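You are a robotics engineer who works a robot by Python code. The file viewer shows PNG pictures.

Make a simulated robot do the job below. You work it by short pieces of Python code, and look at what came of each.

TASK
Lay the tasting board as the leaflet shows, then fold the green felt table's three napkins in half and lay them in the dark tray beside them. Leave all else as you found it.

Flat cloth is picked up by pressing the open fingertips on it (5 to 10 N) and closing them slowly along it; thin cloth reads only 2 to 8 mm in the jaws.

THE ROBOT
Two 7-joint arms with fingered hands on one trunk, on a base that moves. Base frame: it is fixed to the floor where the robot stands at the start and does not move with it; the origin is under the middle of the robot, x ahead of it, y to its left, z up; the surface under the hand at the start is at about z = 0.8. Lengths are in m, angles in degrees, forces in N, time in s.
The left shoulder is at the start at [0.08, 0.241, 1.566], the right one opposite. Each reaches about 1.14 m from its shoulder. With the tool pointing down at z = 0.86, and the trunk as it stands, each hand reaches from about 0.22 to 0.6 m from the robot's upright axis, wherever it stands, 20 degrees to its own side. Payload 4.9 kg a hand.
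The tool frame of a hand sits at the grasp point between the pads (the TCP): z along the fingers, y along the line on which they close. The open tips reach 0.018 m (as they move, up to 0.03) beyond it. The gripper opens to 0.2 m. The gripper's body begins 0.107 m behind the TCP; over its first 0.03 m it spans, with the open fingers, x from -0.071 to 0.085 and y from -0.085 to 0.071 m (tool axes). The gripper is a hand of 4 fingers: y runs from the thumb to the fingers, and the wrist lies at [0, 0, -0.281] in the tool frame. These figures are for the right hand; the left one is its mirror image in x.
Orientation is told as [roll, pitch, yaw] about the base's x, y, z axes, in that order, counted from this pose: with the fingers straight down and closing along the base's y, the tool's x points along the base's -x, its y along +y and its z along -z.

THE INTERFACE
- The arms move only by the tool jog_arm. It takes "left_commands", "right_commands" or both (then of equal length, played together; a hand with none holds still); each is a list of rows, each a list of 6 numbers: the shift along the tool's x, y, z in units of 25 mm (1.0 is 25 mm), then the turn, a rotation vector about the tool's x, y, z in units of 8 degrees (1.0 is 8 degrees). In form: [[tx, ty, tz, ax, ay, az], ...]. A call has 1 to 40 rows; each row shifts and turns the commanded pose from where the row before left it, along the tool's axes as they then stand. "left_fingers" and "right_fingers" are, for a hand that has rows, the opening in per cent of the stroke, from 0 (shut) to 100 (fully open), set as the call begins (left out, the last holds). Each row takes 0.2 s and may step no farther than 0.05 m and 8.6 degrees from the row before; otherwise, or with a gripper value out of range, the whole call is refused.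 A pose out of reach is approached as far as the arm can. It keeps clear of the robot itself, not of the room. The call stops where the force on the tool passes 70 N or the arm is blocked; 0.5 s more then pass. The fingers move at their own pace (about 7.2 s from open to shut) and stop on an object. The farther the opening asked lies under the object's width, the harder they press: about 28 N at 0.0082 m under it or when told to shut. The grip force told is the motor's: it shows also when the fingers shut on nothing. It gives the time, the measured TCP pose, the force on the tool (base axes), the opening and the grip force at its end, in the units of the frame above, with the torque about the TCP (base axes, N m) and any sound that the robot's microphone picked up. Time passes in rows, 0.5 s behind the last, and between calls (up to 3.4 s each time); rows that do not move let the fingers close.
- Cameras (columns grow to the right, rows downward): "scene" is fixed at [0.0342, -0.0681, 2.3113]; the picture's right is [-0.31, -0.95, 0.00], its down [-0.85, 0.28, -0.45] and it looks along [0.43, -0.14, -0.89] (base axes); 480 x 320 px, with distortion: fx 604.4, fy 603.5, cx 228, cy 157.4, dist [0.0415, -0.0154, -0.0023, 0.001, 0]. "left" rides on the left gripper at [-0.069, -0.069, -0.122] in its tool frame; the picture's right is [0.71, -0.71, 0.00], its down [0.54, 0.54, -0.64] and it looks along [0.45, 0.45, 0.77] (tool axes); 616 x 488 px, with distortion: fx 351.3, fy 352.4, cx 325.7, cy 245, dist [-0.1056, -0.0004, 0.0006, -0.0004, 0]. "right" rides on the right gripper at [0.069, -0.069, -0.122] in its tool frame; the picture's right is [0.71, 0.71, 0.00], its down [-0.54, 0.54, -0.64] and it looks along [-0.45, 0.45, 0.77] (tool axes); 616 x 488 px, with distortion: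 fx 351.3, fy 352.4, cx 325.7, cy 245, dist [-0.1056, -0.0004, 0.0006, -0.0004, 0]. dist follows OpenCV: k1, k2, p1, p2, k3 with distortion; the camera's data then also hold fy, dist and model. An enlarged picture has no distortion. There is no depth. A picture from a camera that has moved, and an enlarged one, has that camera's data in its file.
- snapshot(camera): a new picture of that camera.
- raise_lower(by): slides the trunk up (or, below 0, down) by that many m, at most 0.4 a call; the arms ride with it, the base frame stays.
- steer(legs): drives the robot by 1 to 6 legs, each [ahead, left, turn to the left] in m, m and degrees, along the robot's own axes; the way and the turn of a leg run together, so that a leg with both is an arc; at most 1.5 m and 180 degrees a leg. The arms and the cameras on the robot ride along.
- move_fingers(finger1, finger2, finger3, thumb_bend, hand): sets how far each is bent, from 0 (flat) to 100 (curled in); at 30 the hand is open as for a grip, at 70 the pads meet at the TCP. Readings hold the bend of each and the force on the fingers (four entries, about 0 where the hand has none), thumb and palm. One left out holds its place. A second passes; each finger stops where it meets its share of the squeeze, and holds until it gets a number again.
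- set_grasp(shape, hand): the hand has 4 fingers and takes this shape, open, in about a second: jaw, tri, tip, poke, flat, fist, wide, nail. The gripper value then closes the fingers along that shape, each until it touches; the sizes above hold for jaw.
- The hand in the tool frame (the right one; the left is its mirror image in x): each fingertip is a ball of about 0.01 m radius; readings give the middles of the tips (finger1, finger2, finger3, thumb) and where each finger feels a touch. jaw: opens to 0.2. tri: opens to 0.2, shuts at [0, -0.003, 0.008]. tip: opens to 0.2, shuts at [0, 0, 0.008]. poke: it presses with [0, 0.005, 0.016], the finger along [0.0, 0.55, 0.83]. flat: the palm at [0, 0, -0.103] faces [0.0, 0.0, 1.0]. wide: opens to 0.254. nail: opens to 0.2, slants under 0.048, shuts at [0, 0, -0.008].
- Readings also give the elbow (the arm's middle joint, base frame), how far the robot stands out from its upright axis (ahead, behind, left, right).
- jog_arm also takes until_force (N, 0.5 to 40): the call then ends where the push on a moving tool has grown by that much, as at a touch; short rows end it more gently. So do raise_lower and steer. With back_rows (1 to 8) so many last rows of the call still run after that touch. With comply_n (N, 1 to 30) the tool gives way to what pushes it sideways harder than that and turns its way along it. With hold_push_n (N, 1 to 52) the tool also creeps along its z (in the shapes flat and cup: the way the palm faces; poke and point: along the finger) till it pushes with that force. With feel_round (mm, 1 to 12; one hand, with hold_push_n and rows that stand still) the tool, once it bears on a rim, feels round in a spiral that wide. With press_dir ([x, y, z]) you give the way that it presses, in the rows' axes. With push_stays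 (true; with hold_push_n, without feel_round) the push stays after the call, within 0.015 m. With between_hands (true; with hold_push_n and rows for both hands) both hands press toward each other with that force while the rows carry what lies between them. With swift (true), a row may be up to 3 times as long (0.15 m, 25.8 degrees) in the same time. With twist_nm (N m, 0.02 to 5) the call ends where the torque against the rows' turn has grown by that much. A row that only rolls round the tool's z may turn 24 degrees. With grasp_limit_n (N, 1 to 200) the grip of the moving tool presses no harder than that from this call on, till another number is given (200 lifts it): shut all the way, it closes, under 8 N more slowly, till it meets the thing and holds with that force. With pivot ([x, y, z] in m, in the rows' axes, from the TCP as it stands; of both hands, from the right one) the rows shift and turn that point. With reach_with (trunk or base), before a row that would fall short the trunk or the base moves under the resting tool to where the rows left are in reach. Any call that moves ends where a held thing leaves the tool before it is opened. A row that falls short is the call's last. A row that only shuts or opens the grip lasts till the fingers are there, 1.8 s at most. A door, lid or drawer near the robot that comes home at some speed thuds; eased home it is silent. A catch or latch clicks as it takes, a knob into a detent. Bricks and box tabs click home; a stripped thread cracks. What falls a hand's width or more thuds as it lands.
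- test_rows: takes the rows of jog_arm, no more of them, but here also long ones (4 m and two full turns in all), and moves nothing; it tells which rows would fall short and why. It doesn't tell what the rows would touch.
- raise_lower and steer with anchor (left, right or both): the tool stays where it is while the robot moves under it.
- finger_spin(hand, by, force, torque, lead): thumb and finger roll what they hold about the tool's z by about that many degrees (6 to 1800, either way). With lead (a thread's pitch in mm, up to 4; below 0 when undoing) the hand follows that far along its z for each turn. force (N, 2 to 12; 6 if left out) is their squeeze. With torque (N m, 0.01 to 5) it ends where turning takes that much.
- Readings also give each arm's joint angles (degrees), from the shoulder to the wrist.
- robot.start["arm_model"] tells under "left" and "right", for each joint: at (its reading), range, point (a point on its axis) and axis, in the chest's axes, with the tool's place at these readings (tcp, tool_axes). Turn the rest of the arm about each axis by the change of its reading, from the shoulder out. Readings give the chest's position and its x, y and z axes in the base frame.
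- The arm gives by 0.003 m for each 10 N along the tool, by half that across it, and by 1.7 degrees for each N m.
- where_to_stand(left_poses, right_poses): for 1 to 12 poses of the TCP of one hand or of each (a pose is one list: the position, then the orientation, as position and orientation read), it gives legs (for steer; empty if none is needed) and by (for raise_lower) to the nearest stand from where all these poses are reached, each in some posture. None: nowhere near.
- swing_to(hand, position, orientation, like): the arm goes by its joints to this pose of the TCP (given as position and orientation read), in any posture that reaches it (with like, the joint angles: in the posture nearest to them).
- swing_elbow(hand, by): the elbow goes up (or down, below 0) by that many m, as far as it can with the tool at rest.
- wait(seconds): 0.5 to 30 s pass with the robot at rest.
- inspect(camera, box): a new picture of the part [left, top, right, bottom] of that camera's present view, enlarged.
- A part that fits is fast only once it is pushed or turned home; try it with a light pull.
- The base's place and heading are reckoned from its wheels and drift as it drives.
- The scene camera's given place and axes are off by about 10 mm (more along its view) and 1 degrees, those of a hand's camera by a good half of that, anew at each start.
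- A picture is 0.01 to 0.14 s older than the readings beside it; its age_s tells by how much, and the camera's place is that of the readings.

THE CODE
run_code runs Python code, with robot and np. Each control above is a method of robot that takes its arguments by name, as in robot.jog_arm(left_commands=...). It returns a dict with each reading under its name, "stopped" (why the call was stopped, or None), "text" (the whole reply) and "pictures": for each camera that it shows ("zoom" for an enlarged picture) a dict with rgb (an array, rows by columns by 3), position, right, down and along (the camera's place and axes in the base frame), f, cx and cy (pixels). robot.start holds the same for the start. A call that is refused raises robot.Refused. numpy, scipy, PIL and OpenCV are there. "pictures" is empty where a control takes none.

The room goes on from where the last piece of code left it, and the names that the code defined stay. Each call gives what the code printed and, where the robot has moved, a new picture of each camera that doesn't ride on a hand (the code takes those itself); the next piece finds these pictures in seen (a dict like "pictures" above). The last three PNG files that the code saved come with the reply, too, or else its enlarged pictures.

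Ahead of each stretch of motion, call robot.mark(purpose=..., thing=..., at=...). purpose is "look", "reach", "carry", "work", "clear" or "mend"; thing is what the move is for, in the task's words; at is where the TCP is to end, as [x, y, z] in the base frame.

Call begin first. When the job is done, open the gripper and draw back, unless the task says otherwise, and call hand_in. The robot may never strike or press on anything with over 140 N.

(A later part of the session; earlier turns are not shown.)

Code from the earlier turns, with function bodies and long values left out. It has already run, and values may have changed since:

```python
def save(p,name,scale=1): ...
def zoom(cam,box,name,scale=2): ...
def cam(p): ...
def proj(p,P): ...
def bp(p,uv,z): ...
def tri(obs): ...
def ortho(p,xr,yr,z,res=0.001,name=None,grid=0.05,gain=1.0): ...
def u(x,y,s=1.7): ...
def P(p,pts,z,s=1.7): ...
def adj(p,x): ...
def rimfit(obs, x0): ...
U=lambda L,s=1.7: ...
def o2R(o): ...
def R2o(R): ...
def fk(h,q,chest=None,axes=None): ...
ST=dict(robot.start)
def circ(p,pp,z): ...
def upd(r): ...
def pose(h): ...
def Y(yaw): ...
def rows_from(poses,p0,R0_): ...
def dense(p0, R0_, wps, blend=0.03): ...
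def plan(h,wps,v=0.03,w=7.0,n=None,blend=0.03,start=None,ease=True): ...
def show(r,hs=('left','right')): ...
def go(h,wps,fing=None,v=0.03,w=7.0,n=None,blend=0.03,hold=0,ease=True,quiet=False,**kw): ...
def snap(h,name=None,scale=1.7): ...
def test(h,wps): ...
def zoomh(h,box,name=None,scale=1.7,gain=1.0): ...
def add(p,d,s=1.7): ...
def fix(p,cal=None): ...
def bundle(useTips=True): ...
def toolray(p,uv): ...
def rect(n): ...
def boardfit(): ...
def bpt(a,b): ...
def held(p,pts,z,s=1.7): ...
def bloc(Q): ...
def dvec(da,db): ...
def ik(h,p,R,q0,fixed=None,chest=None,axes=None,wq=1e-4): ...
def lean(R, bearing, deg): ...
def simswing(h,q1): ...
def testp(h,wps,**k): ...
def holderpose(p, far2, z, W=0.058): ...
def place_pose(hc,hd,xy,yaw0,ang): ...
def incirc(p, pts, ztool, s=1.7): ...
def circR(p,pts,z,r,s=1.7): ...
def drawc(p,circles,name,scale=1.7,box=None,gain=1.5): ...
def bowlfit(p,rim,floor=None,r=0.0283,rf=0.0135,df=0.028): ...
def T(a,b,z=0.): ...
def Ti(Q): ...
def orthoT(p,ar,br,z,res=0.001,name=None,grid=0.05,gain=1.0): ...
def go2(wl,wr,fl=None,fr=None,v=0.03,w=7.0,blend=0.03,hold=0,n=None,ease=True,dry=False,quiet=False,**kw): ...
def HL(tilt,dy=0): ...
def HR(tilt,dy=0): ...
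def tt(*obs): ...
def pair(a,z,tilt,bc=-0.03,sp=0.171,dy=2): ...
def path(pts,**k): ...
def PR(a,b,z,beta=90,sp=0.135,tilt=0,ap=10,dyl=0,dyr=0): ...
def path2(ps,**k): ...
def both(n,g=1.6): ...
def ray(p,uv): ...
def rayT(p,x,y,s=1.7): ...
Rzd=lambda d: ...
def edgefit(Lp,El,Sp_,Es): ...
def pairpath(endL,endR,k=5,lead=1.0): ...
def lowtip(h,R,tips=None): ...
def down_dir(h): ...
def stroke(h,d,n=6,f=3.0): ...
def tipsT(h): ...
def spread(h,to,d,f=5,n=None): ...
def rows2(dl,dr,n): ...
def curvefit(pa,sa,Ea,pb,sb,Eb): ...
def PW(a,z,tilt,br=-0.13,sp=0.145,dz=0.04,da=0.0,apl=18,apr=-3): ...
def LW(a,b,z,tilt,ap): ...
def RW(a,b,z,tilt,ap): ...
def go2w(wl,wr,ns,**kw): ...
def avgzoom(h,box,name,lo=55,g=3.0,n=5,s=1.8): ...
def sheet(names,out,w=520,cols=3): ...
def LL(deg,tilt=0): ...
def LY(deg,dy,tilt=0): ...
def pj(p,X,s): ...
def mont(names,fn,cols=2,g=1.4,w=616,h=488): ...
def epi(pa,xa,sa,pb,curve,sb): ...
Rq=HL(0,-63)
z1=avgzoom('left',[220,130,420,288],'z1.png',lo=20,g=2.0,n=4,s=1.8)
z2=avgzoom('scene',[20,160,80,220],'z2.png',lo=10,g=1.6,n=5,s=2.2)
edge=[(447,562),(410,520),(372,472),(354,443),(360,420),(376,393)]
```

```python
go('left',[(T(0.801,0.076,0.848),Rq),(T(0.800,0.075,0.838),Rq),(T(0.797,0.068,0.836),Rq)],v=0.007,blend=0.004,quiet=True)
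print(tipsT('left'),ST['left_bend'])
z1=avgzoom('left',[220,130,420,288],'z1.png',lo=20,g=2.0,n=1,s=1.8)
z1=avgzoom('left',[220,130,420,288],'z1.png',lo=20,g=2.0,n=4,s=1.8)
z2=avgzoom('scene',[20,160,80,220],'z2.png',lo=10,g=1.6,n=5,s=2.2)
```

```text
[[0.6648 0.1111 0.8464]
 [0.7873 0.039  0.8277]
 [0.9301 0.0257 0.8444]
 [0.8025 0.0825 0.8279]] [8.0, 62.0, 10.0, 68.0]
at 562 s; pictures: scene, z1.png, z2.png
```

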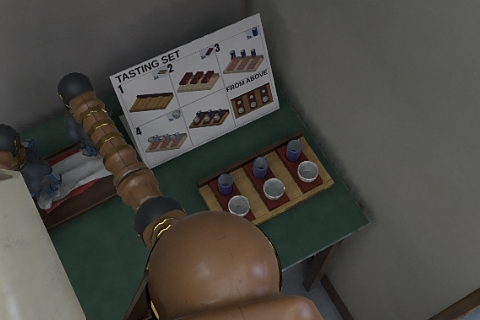

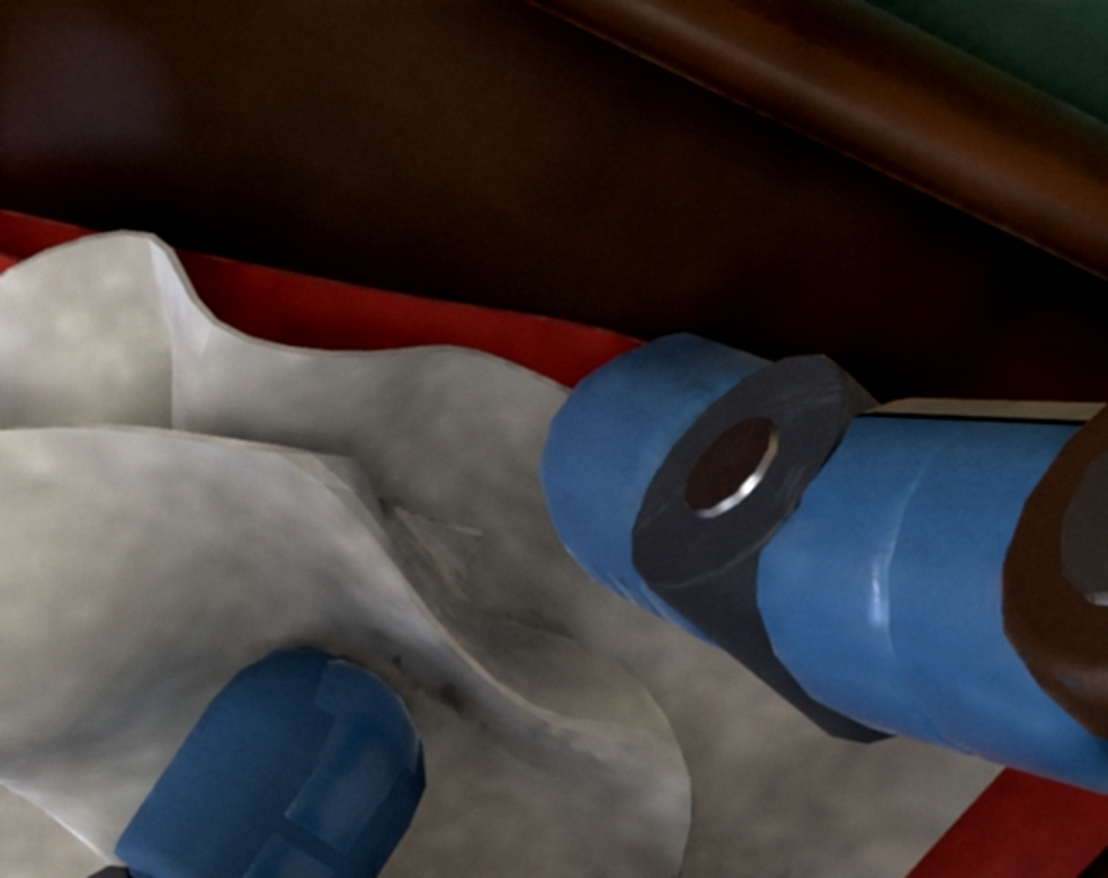

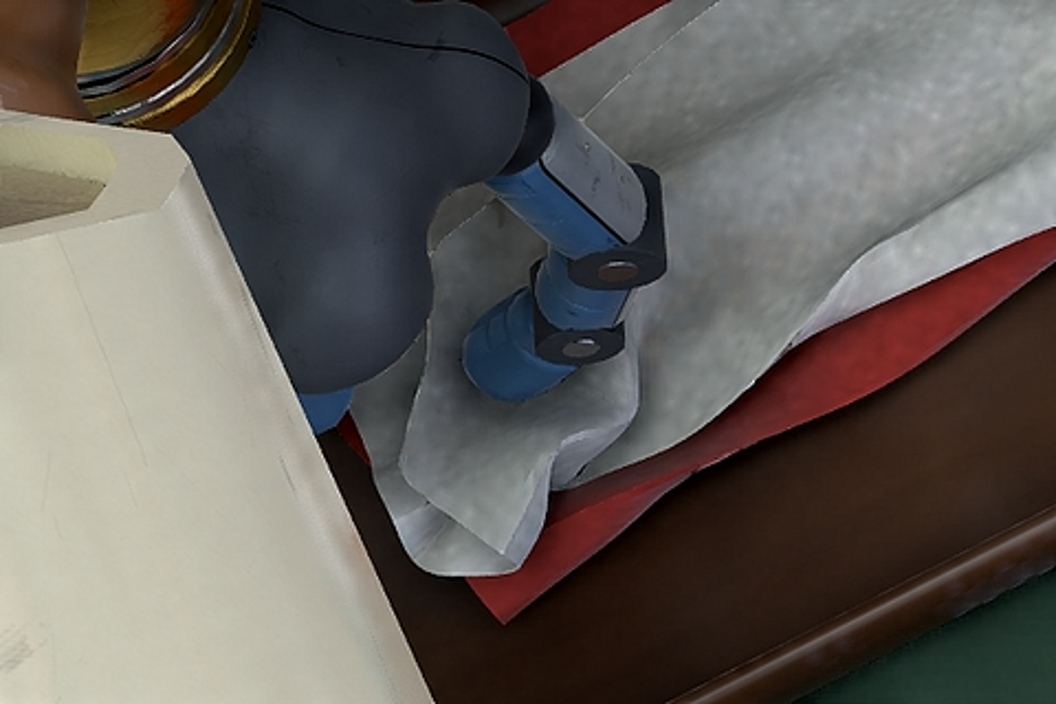

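```python
edge=[(503,553),(440,508),(408,482),(399,465),(410,420),(425,365),(428,320),(430,250),(495,200)]
for x in [(10,432),(200,435),(350,460),(385,520),(410,590),(450,650),(520,705),(600,735),(690,790)]:
    print(x,epi(z1,x,1.8,z2,edge,2.2))
for z in (0.813,0.817): print(z,Ti(P(fix(z1),[(483,532),(385,502),(450,600),(570,635),(645,685)],z,1.8)).round(4).tolist())
```

```text
(10, 432) (array([0.7525, 0.0651, 0.8294]), 0.0001, array([470., 529.]))
(200, 435) (array([0.7659, 0.0716, 0.8293]), 0.0, array([421., 493.]))
(350, 460) (array([0.7778, 0.073 , 0.8263]), 0.0001, array([401., 458.]))
(385, 520) (array([0.7825, 0.0694, 0.8272]), 0.0001, array([407., 432.]))
(410, 590) (array([0.787 , 0.0651, 0.8295]), 0.0001, array([415., 403.]))
(450, 650) (array([0.7927, 0.061 , 0.8298]), 0.0001, array([423., 374.]))
(520, 705) (array([0.8011, 0.0572, 0.8286]), 0.0, array([427., 339.]))
(600, 735) (array([0.8108, 0.0543, 0.8248]), 0.0, array([428., 305.]))
(690, 790) (array([0.823 , 0.05  , 0.8224]), 0.0001, array([430., 257.]))
0.813 [[0.7944, 0.0624, 0.813], [0.7849, 0.0613, 0.813], [0.795, 0.0538, 0.813], [0.8071, 0.0552, 0.813], [0.8166, 0.0529, 0.813]]
0.817 [[0.7933, 0.0651, 0.817], [0.7841, 0.0641, 0.817], [0.7939, 0.0567, 0.817], [0.8057, 0.0581, 0.817], [0.8149, 0.0559, 0.817]]
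at 562 s; pictures: none, as the robot has not moved
```

```python
Rq2=lean(Rq,10.2+252,6)
go('left',[(T(0.796,0.0645,0.8325),Rq2)],n=3,quiet=True)
print(tipsT('left'),ST['left_ft_force'])
r=upd(robot.move_fingers(finger2=78,thumb_bend=71,hand='left'))
print(tipsT('left'),ST['left_bend'],ST['left_ft_force'])
z1=avgzoom('left',[220,130,420,288],'z1.png',lo=20,g=2.0,n=1,s=1.8)
z1=avgzoom('left',[220,130,420,288],'z1.png',lo=20,g=2.0,n=4,s=1.8)
z2=avgzoom('scene',[20,160,80,220],'z2.png',lo=10,g=1.6,n=5,s=2.2)
```

```text
[[0.664  0.109  0.8427]
 [0.7861 0.0353 0.8285]
 [0.9293 0.0236 0.8431]
 [0.8013 0.0786 0.824 ]] [0.3, -0.1, -0.3]
[[0.6642 0.1088 0.8428]
 [0.7954 0.0614 0.8339]
 [0.9295 0.0234 0.8432]
 [0.7992 0.0744 0.8234]] [8.0, 74.0, 10.0, 70.0] [0.2, -0.1, -0.3]
at 564 s; pictures: scene, z1.png, z2.png
```

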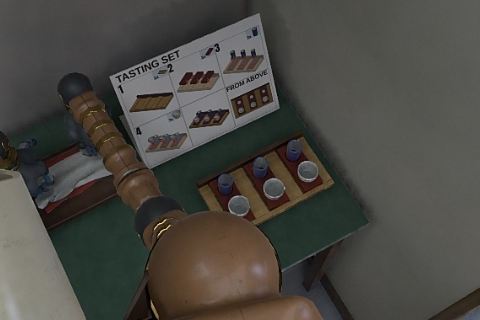

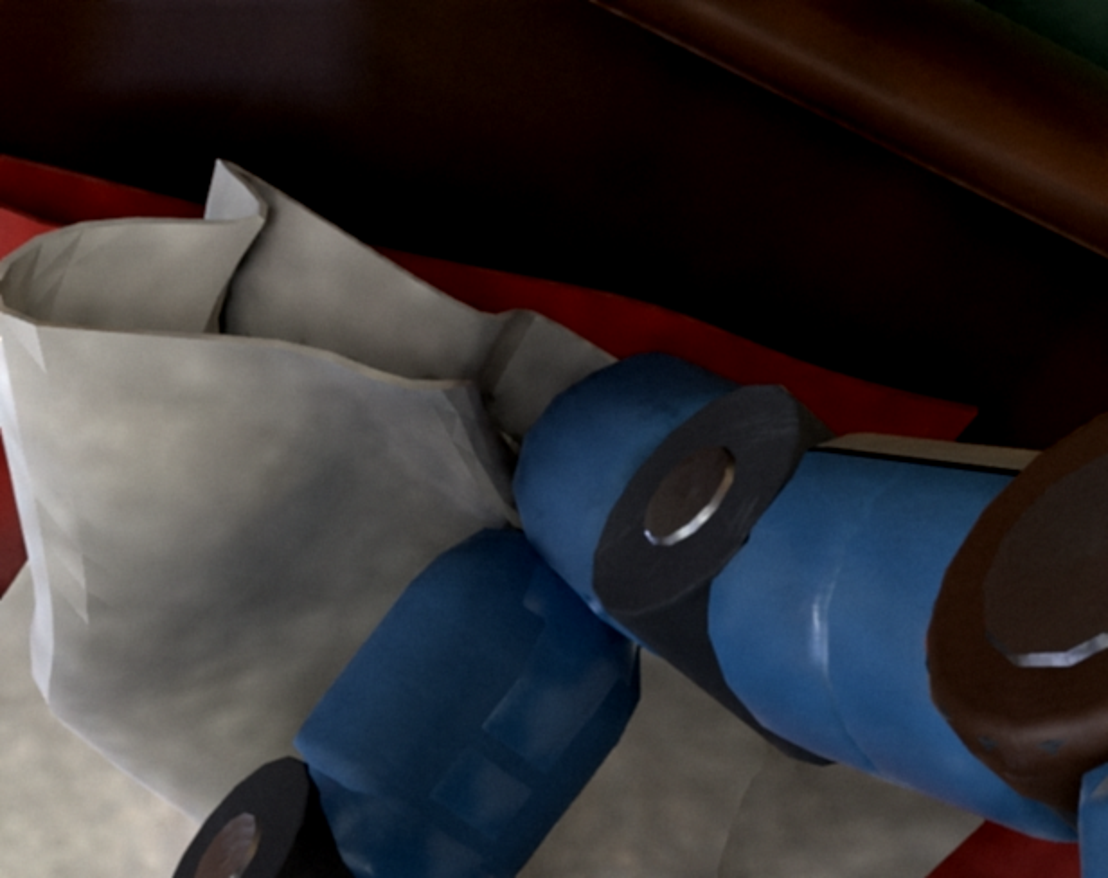

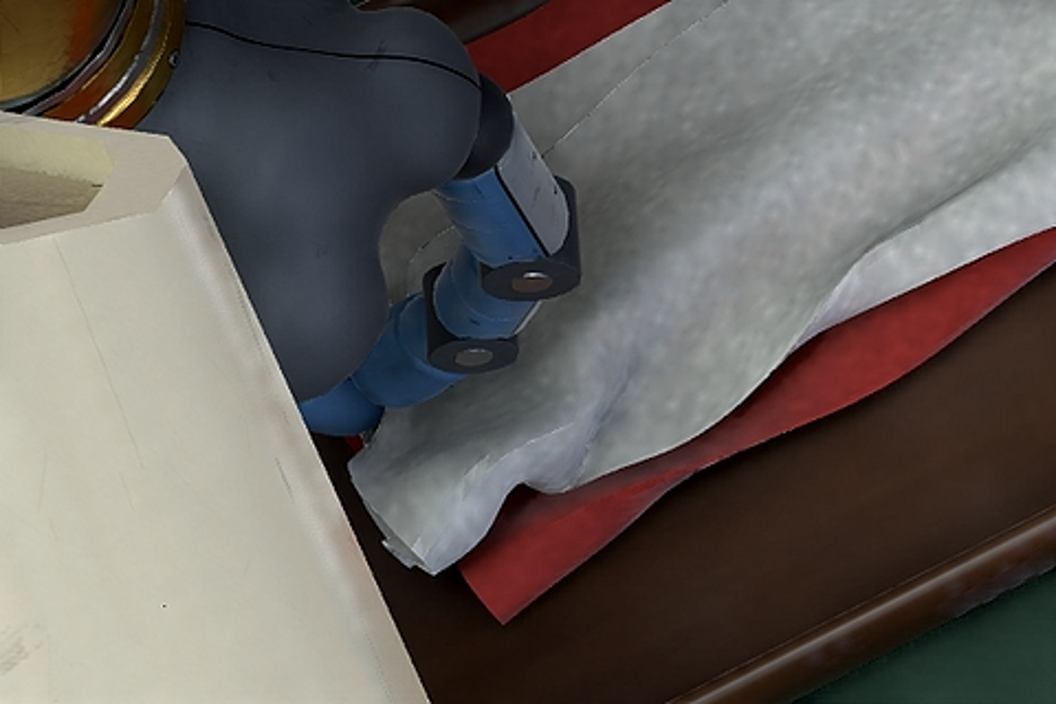

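```python
go('left',[(T(0.798,0.060,0.850),Rq)],n=3,quiet=True)
r=upd(robot.move_fingers(finger2=61,thumb_bend=60,hand='left'))
go('left',[(T(0.800,0.040,0.850),Rq),(T(0.800,0.039,0.8345),Rq)],v=0.009,blend=0.006,quiet=True)
print(tipsT('left'),ST['left_bend'],ST['left_ft_force'])
z1=avgzoom('left',[220,120,420,278],'z1.png',lo=20,g=2.0,n=1,s=1.8)
z1=avgzoom('left',[220,120,420,278],'z1.png',lo=20,g=2.0,n=4,s=1.8)
z2=avgzoom('scene',[20,160,80,220],'z2.png',lo=10,g=1.6,n=5,s=2.2)
```

```text
[[ 0.6674  0.0824  0.844 ]
 [ 0.7897  0.0096  0.8258]
 [ 0.9329 -0.0025  0.8438]
 [ 0.8111  0.0727  0.8265]] [8.0, 61.0, 10.0, 60.0] [-0.6, 0.7, -0.7]
at 568 s; pictures: scene, z1.png, z2.png
```

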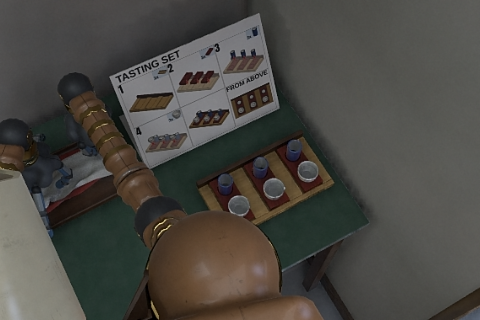

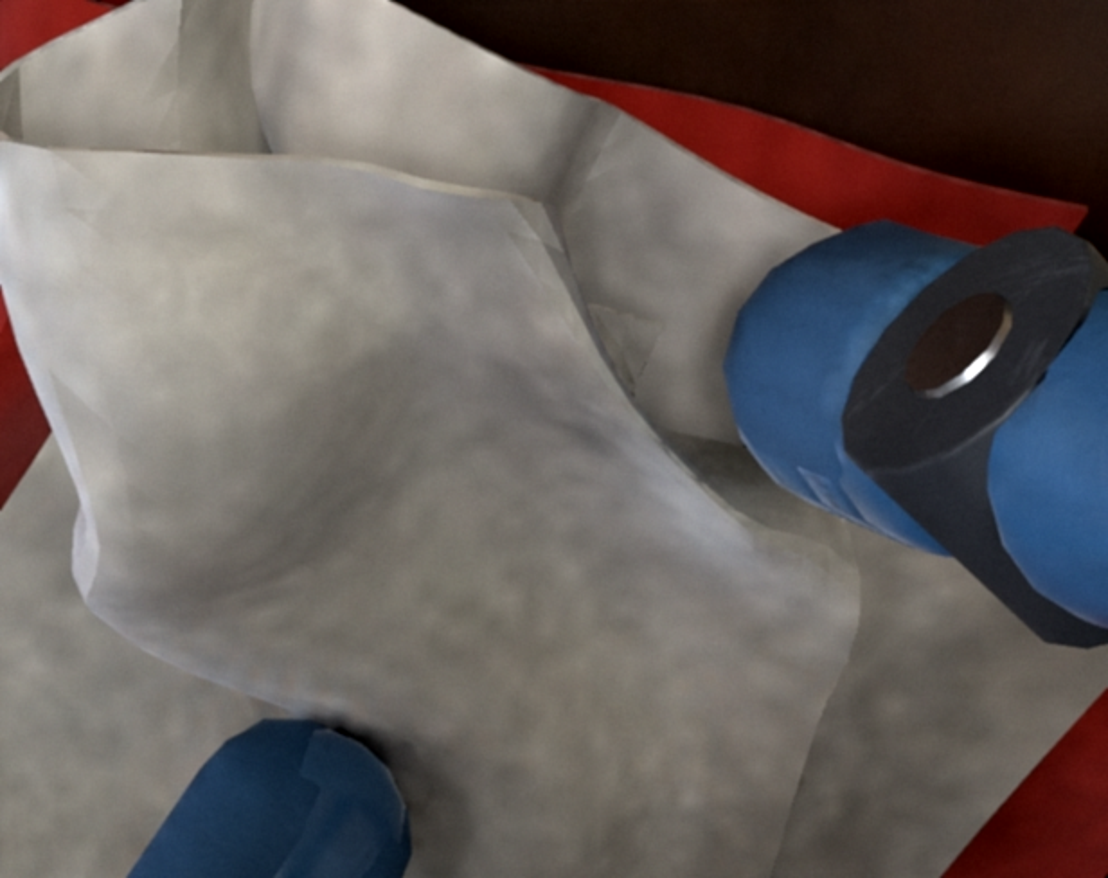

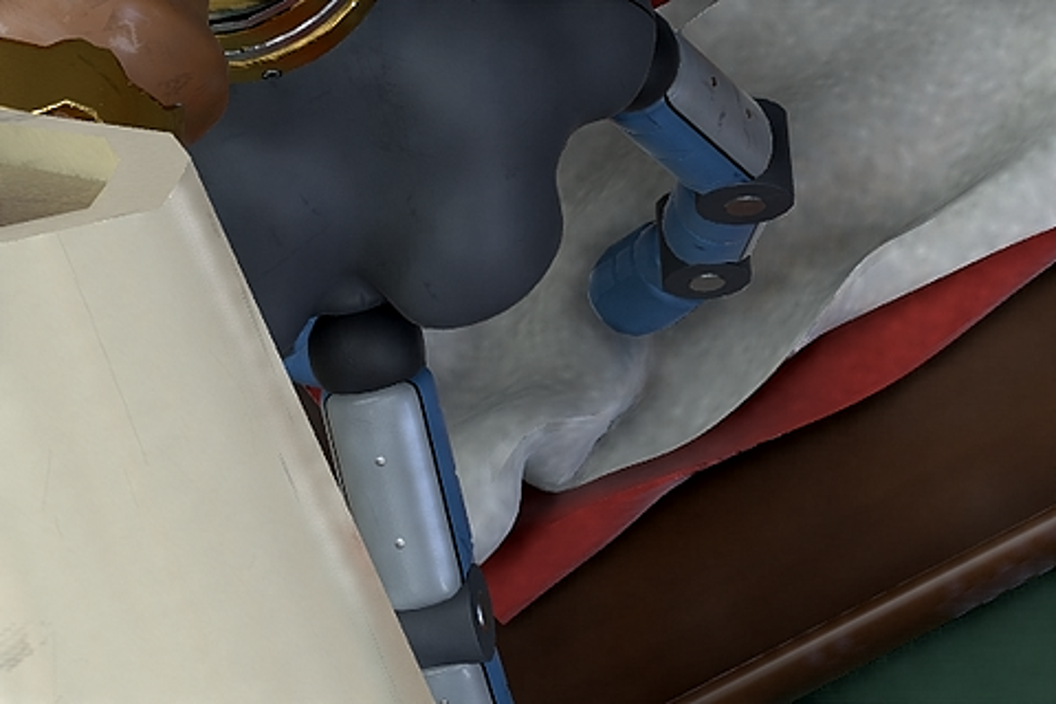

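```python
go('left',[(T(0.797,0.039,0.8325),Rq)],n=1,quiet=True)
r=upd(robot.move_fingers(finger2=66,thumb_bend=66,hand='left'))
print(tipsT('left'),ST['left_bend'],ST['left_ft_force'])
z1=avgzoom('left',[220,120,420,278],'z1.png',lo=20,g=2.0,n=1,s=1.8)
z1=avgzoom('left',[220,120,420,278],'z1.png',lo=20,g=2.0,n=4,s=1.8)
z2=avgzoom('scene',[20,160,80,220],'z2.png',lo=10,g=1.6,n=5,s=2.2)
```

```text
[[ 0.665   0.0815  0.8428]
 [ 0.7915  0.0187  0.8236]
 [ 0.9305 -0.0034  0.8422]
 [ 0.8037  0.0567  0.8241]] [8.0, 66.0, 10.0, 66.0] [1.9, 1.3, 1.5]
at 569 s; pictures: scene, z1.png, z2.png
```

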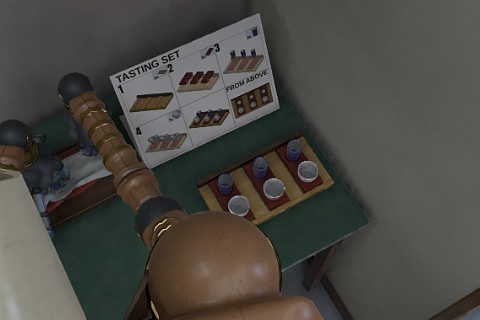

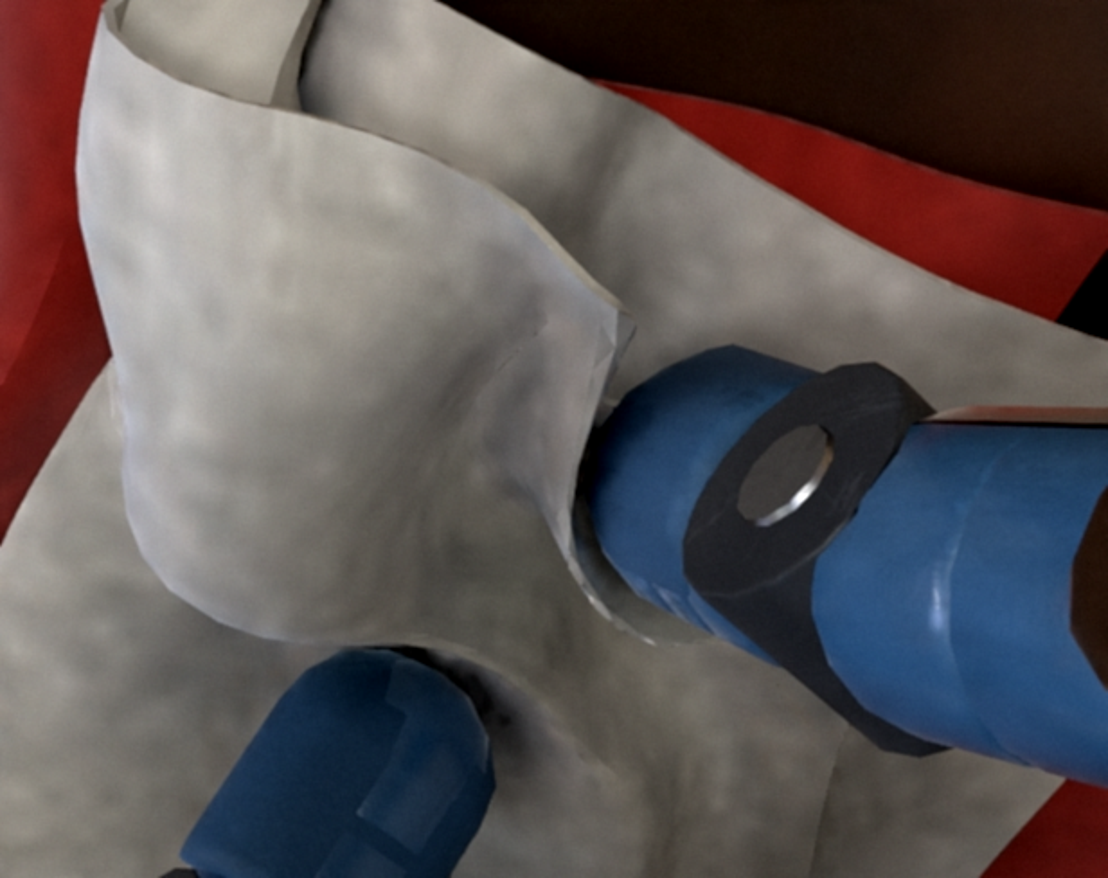

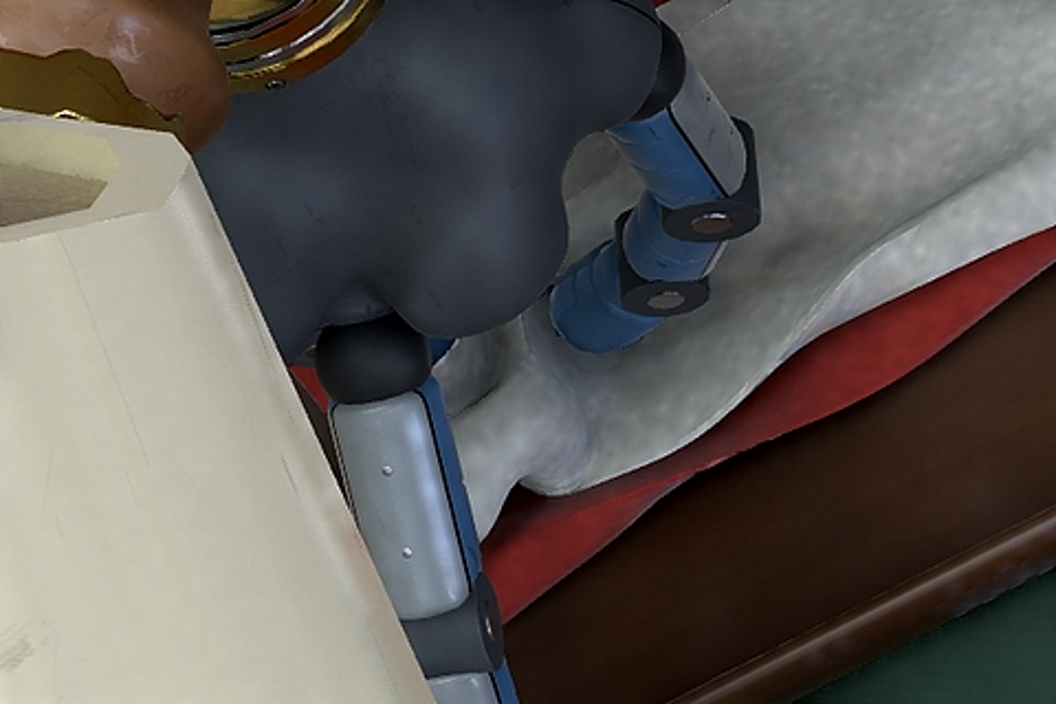

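```python
go('left',[(T(0.798,0.039,0.8345),Rq)],n=1,quiet=True)
r=upd(robot.move_fingers(finger2=80,thumb_bend=80,hand='left'))
print(tipsT('left'),ST['left_bend'],ST['left_ft_force'])
z0=avgzoom('left',[200,110,420,284],'z0.png',lo=20,g=2.0,n=1,s=1.8)
go('left',[(T(0.801,0.040,0.842),Rq),(T(0.814,0.045,0.843),Rq)],v=0.008,blend=0.006,quiet=True)
print(tipsT('left'), ST['left_bend'],ST['left_ft_force'],ST['right_ft_force'])
z1=avgzoom('left',[160,90,440,312],'z1.png',lo=20,g=2.0,n=1,s=1.8)
z1=avgzoom('left',[160,90,440,312],'z1.png',lo=20,g=2.0,n=4,s=1.8)
z2=avgzoom('scene',[20,160,80,220],'z2.png',lo=10,g=1.6,n=5,s=2.2)
```

```text
[[ 0.6662  0.0835  0.8446]
 [ 0.7934  0.0261  0.828 ]
 [ 0.9309 -0.0037  0.8436]
 [ 0.7988  0.0438  0.8306]] [8.0, 69.0, 10.0, 68.0] [-0.5, 0.3, -1.1]
[[0.681  0.088  0.8538]
 [0.8088 0.0312 0.8374]
 [0.9465 0.003  0.8528]
 [0.8145 0.0487 0.8396]] [8.0, 69.0, 10.0, 68.0] [-1.2, 0.0, 0.2] [-1.4, 1.1, -0.7]
at 572 s; pictures: scene, z0.png, z1.png, z2.png
```

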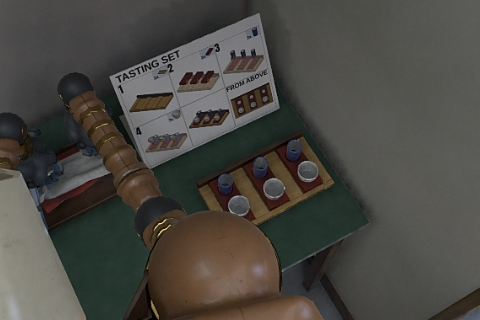

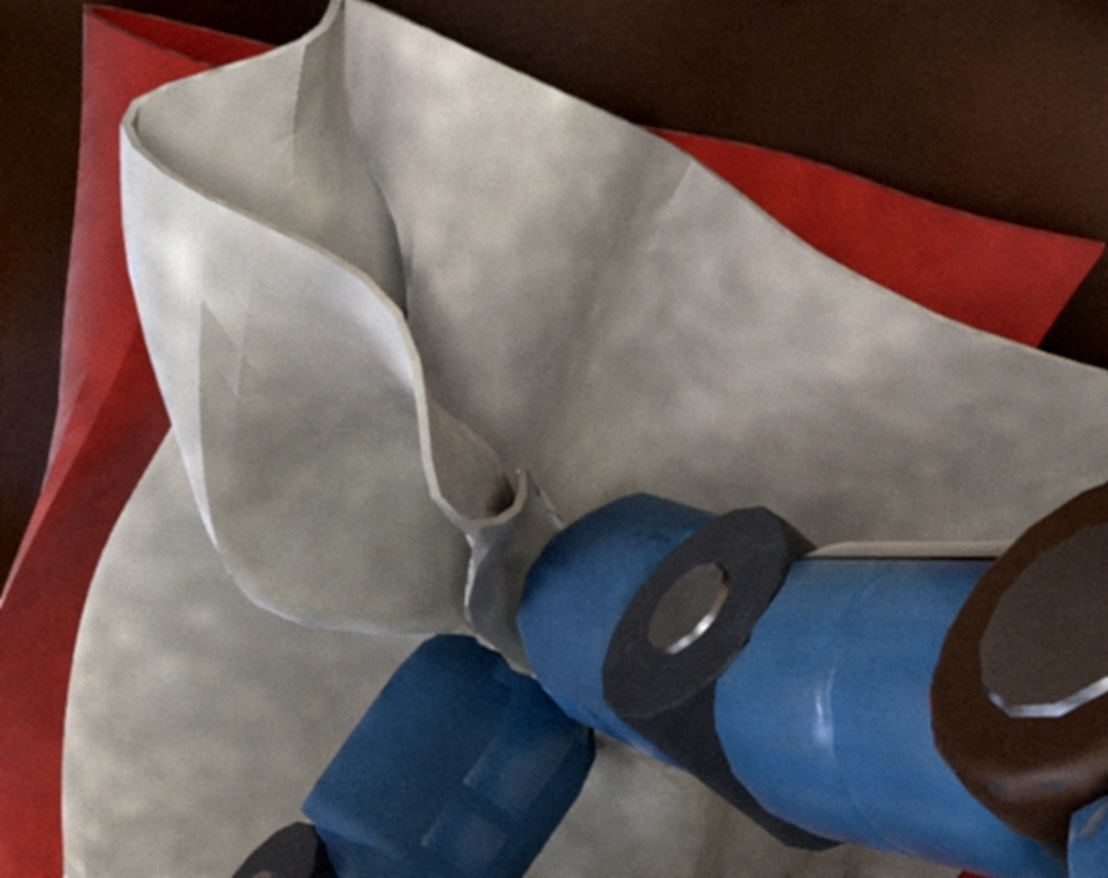

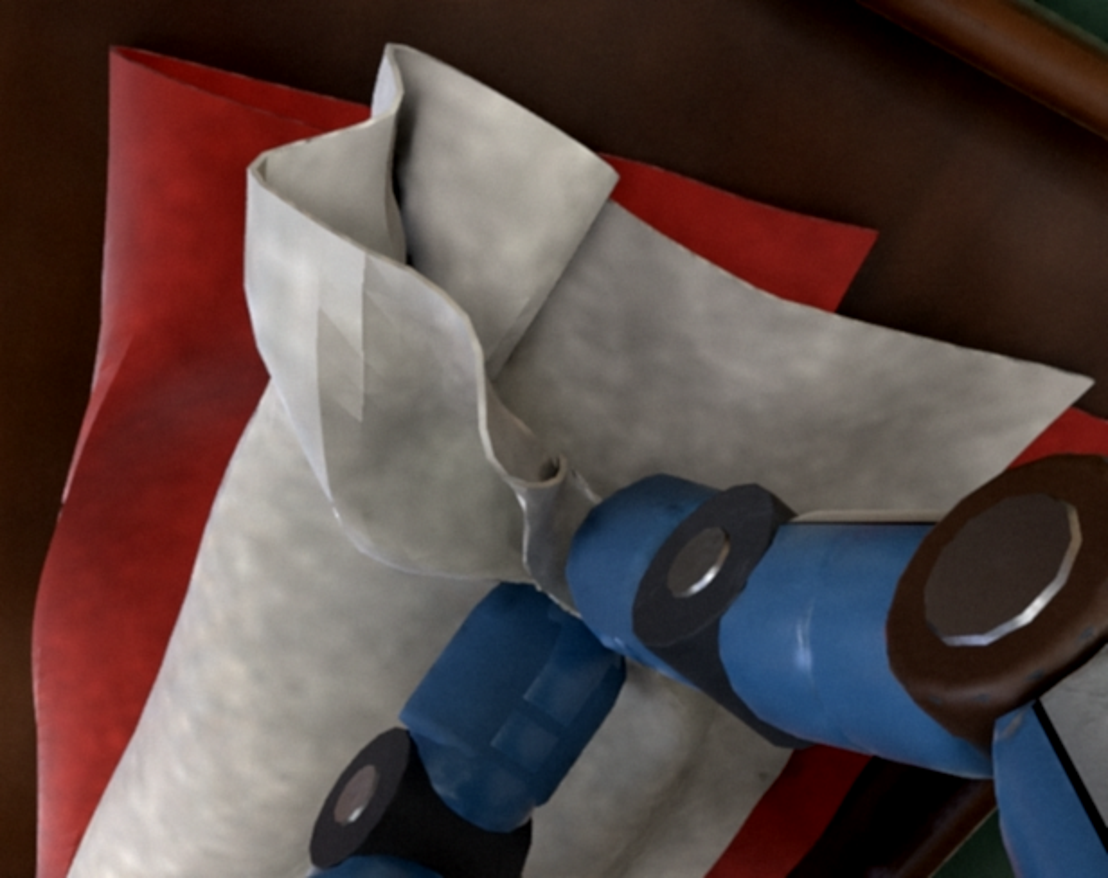

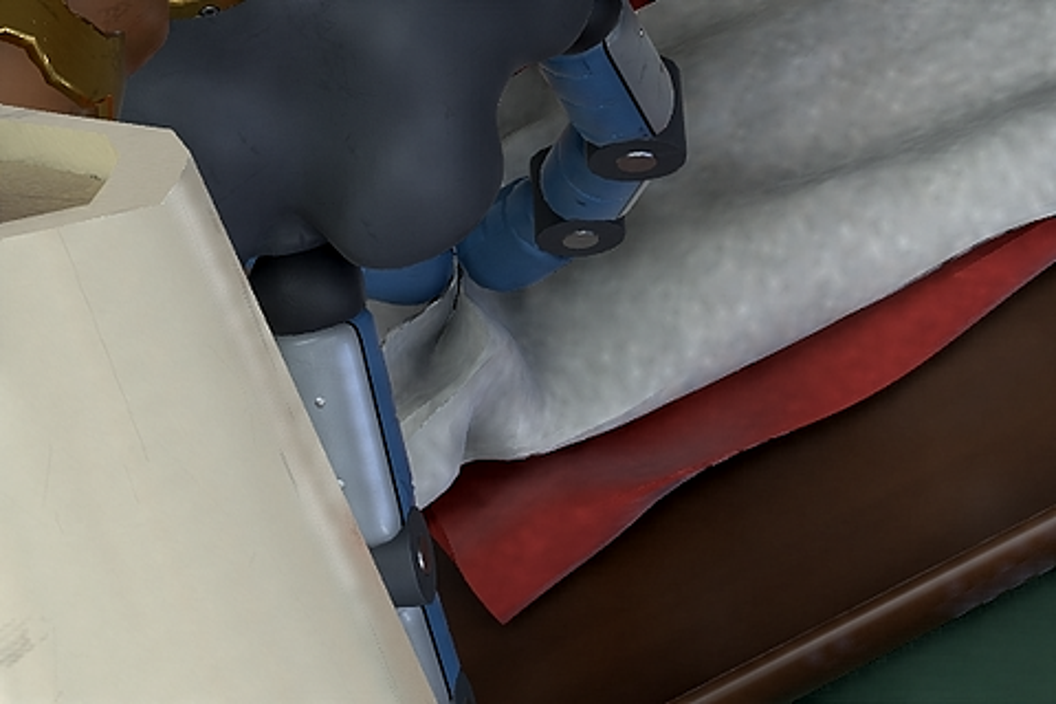

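```python
Rq3=HL(0,-82)
go('left',[(T(0.826,0.054,0.838),Rq3)],n=5,quiet=True)
print(tipsT('left'), ST['left_bend'],ST['left_ft_force'],ST['right_ft_force'])
z1=avgzoom('left',[160,90,440,312],'z1.png',lo=20,g=2.0,n=1,s=1.8)
z1=avgzoom('left',[160,90,440,312],'z1.png',lo=20,g=2.0,n=4,s=1.8)
z2=avgzoom('scene',[20,150,90,220],'z2.png',lo=10,g=1.6,n=5,s=2.2)
z3=avgzoom('left',[270,190,360,261],'z3.png',lo=20,g=2.4,n=4,s=1.8)
```

```text
[[ 0.7155  0.1385  0.8474]
 [ 0.8173  0.0426  0.8319]
 [ 0.9379 -0.0294  0.8482]
 [ 0.8285  0.0573  0.8341]] [8.0, 69.0, 10.0, 68.0] [0.8, -0.6, -0.4] [-1.1, 0.8, -0.4]
at 574 s; pictures: scene, z1.png, z2.png, z3.png
```

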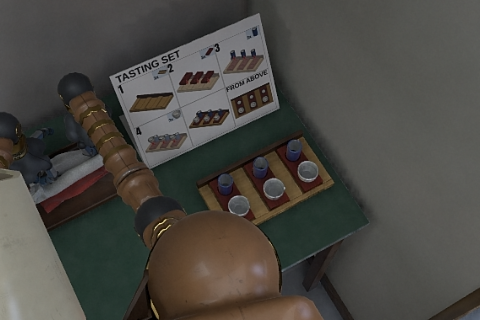

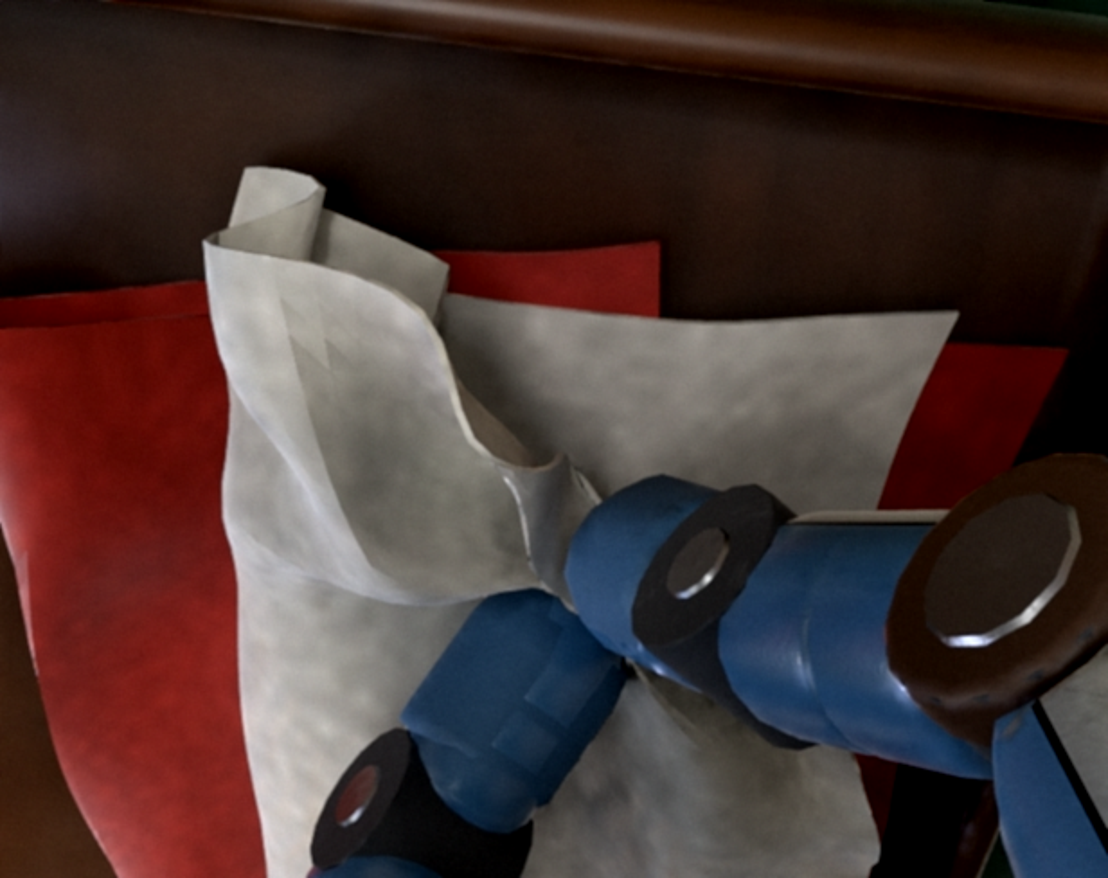

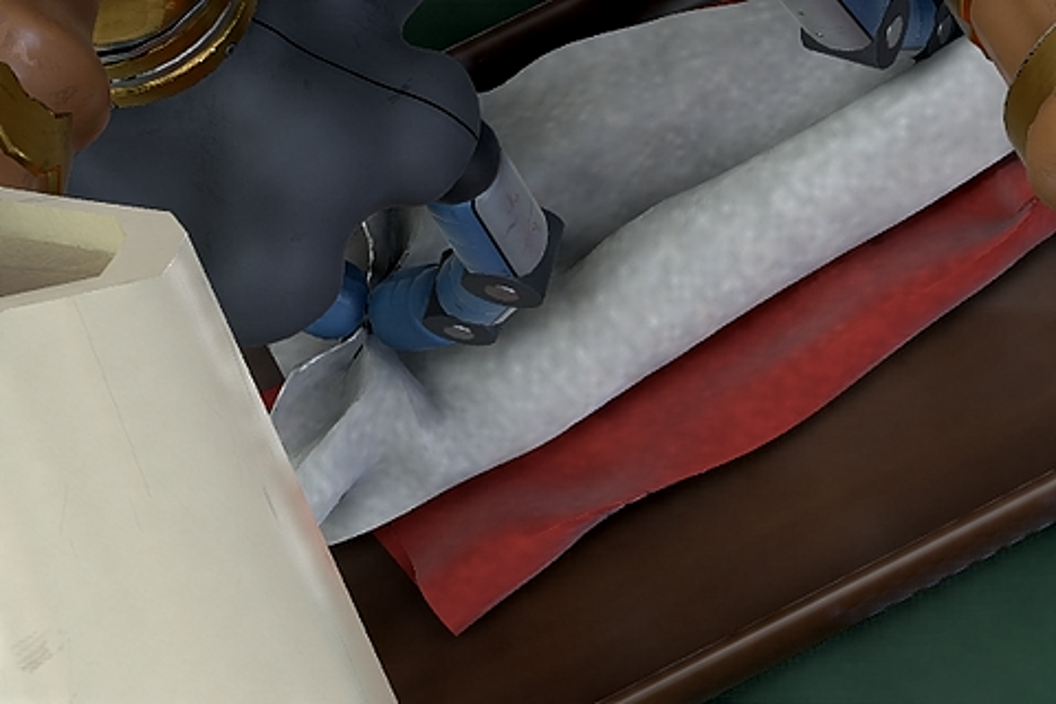

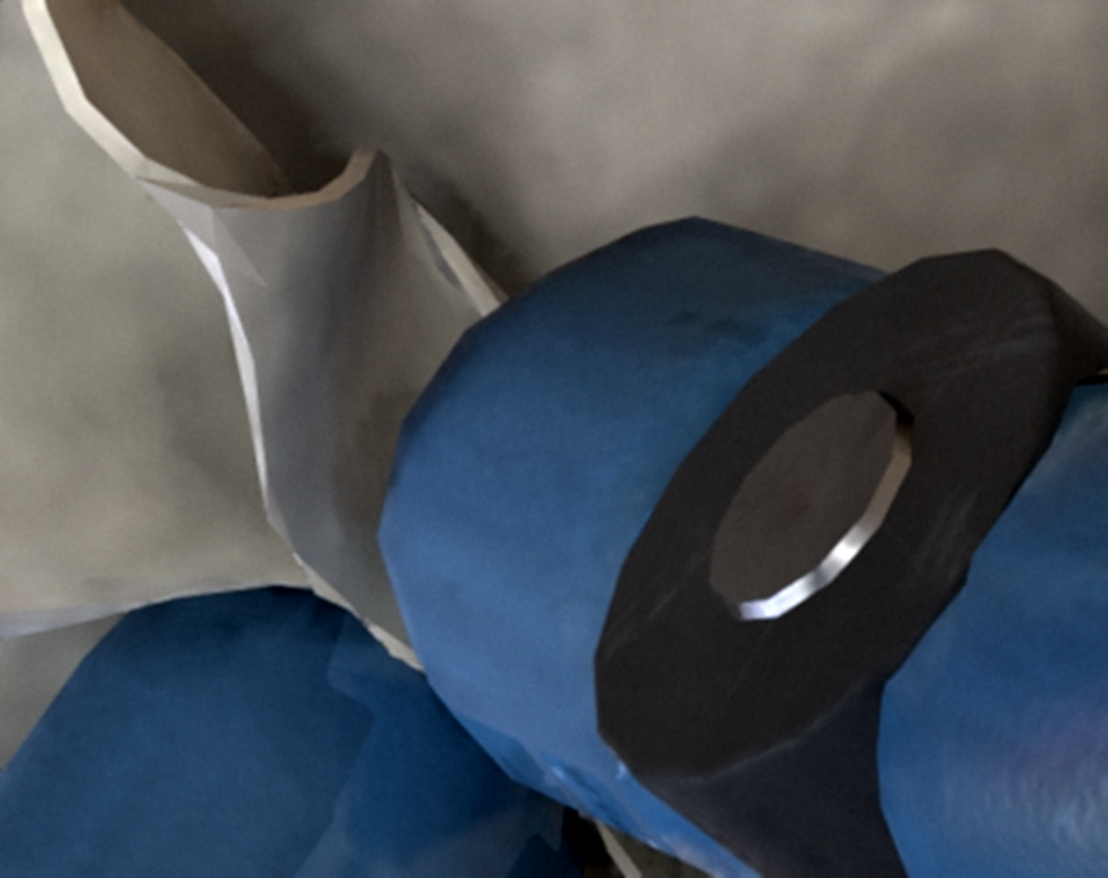

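```python
go('left',[(T(0.823,0.054,0.830),Rq3)],n=2,quiet=True)
go('left',[(T(0.822,0.053,0.821),Rq3)],v=0.002,ease=False,until_force=5,quiet=True)
print(ST['stopped'],tipsT('left'),ST['left_ft_force'])
z0=avgzoom('left',[200,130,420,304],'z0.png',lo=20,g=2.0,n=1,s=1.8)
r=upd(robot.move_fingers(finger2=69,thumb_bend=60,hand='left'))
print(tipsT('left'),ST['left_bend'],ST['left_ft_force'])
z1=avgzoom('left',[200,130,420,304],'z1.png',lo=20,g=2.0,n=1,s=1.8)
z1=avgzoom('left',[200,130,420,304],'z1.png',lo=20,g=2.0,n=4,s=1.8)
```

```text
None [[ 0.7114  0.1373  0.8327]
 [ 0.8131  0.0404  0.818 ]
 [ 0.9342 -0.0302  0.8331]
 [ 0.8246  0.0563  0.8192]] [0.8, 1.8, 3.4]
[[ 0.7114  0.1365  0.8343]
 [ 0.8178  0.0437  0.8179]
 [ 0.9342 -0.031   0.8351]
 [ 0.8419  0.0776  0.8176]] [8.0, 70.0, 10.0, 60.0] [0.0, 0.1, 7.4]
at 577 s; pictures: scene, z0.png, z1.png
```

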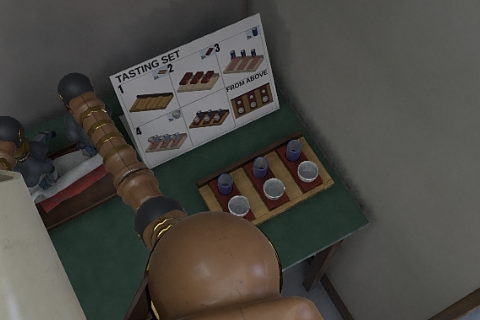

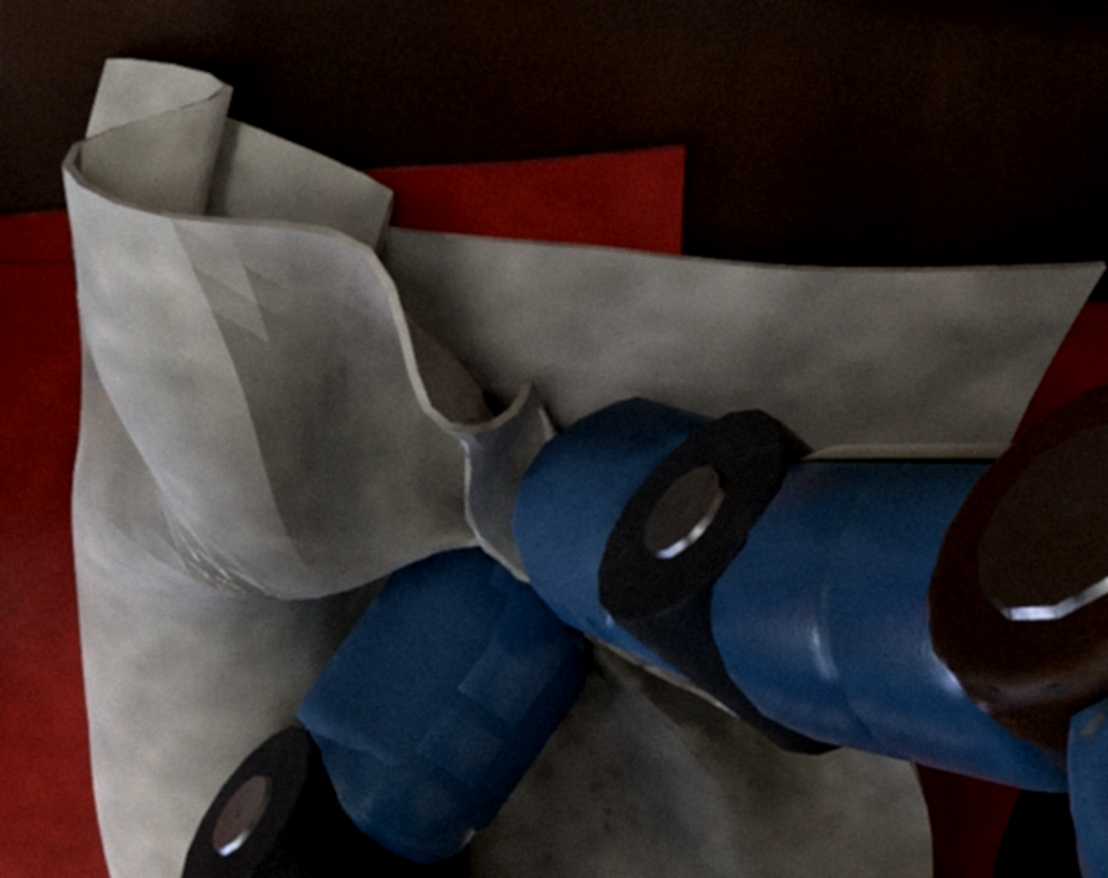

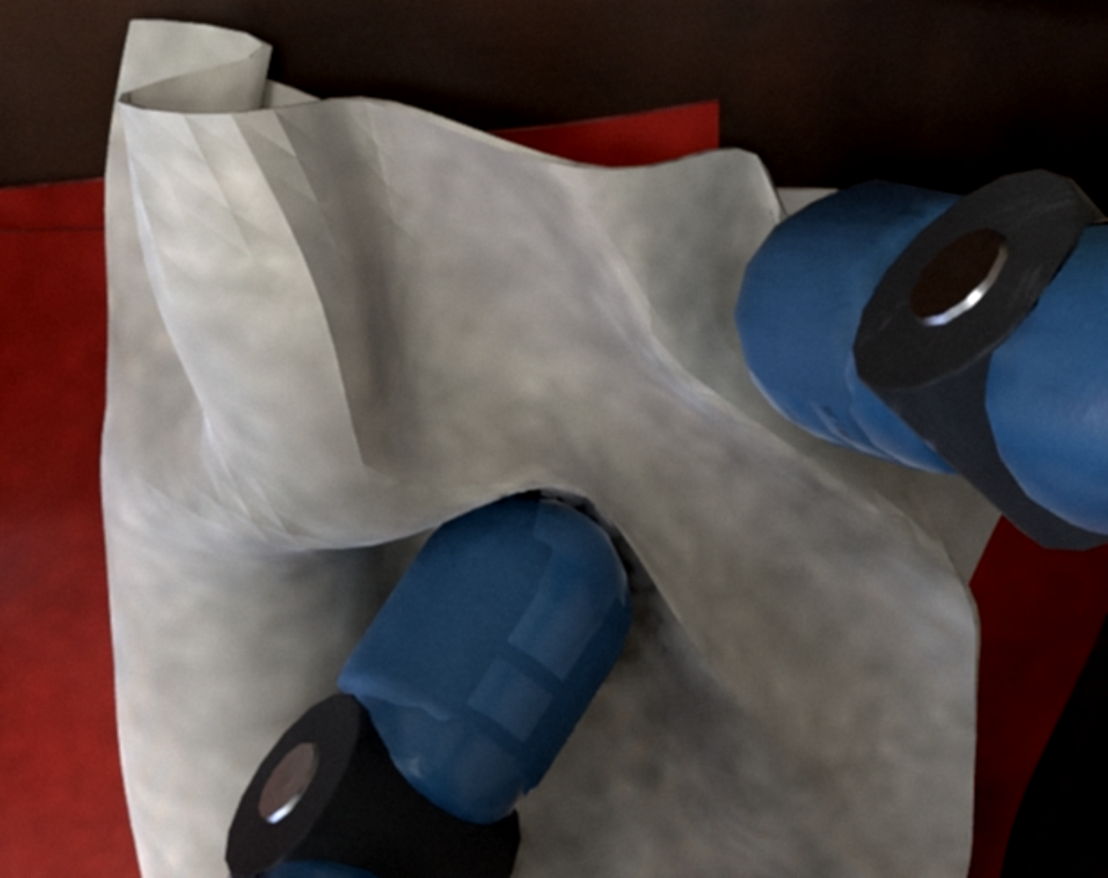

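```python
r=upd(robot.move_fingers(thumb_bend=55,hand='left'))
print(tipsT('left'),ST['left_bend'],ST['left_ft_force'])
z1=avgzoom('left',[200,90,470,304],'z1.png',lo=20,g=2.0,n=1,s=1.8)
z1=avgzoom('left',[200,90,470,304],'z1.png',lo=20,g=2.0,n=4,s=1.8)
z2=avgzoom('scene',[20,150,90,220],'z2.png',lo=10,g=1.6,n=5,s=2.2)
```

```text
[[ 0.7117  0.1367  0.8342]
 [ 0.8179  0.0437  0.8178]
 [ 0.9342 -0.0312  0.835 ]
 [ 0.8501  0.0899  0.8171]] [8.0, 70.0, 10.0, 55.0] [0.1, 0.0, 7.0]
at 578 s; pictures: scene, z1.png, z2.png
```

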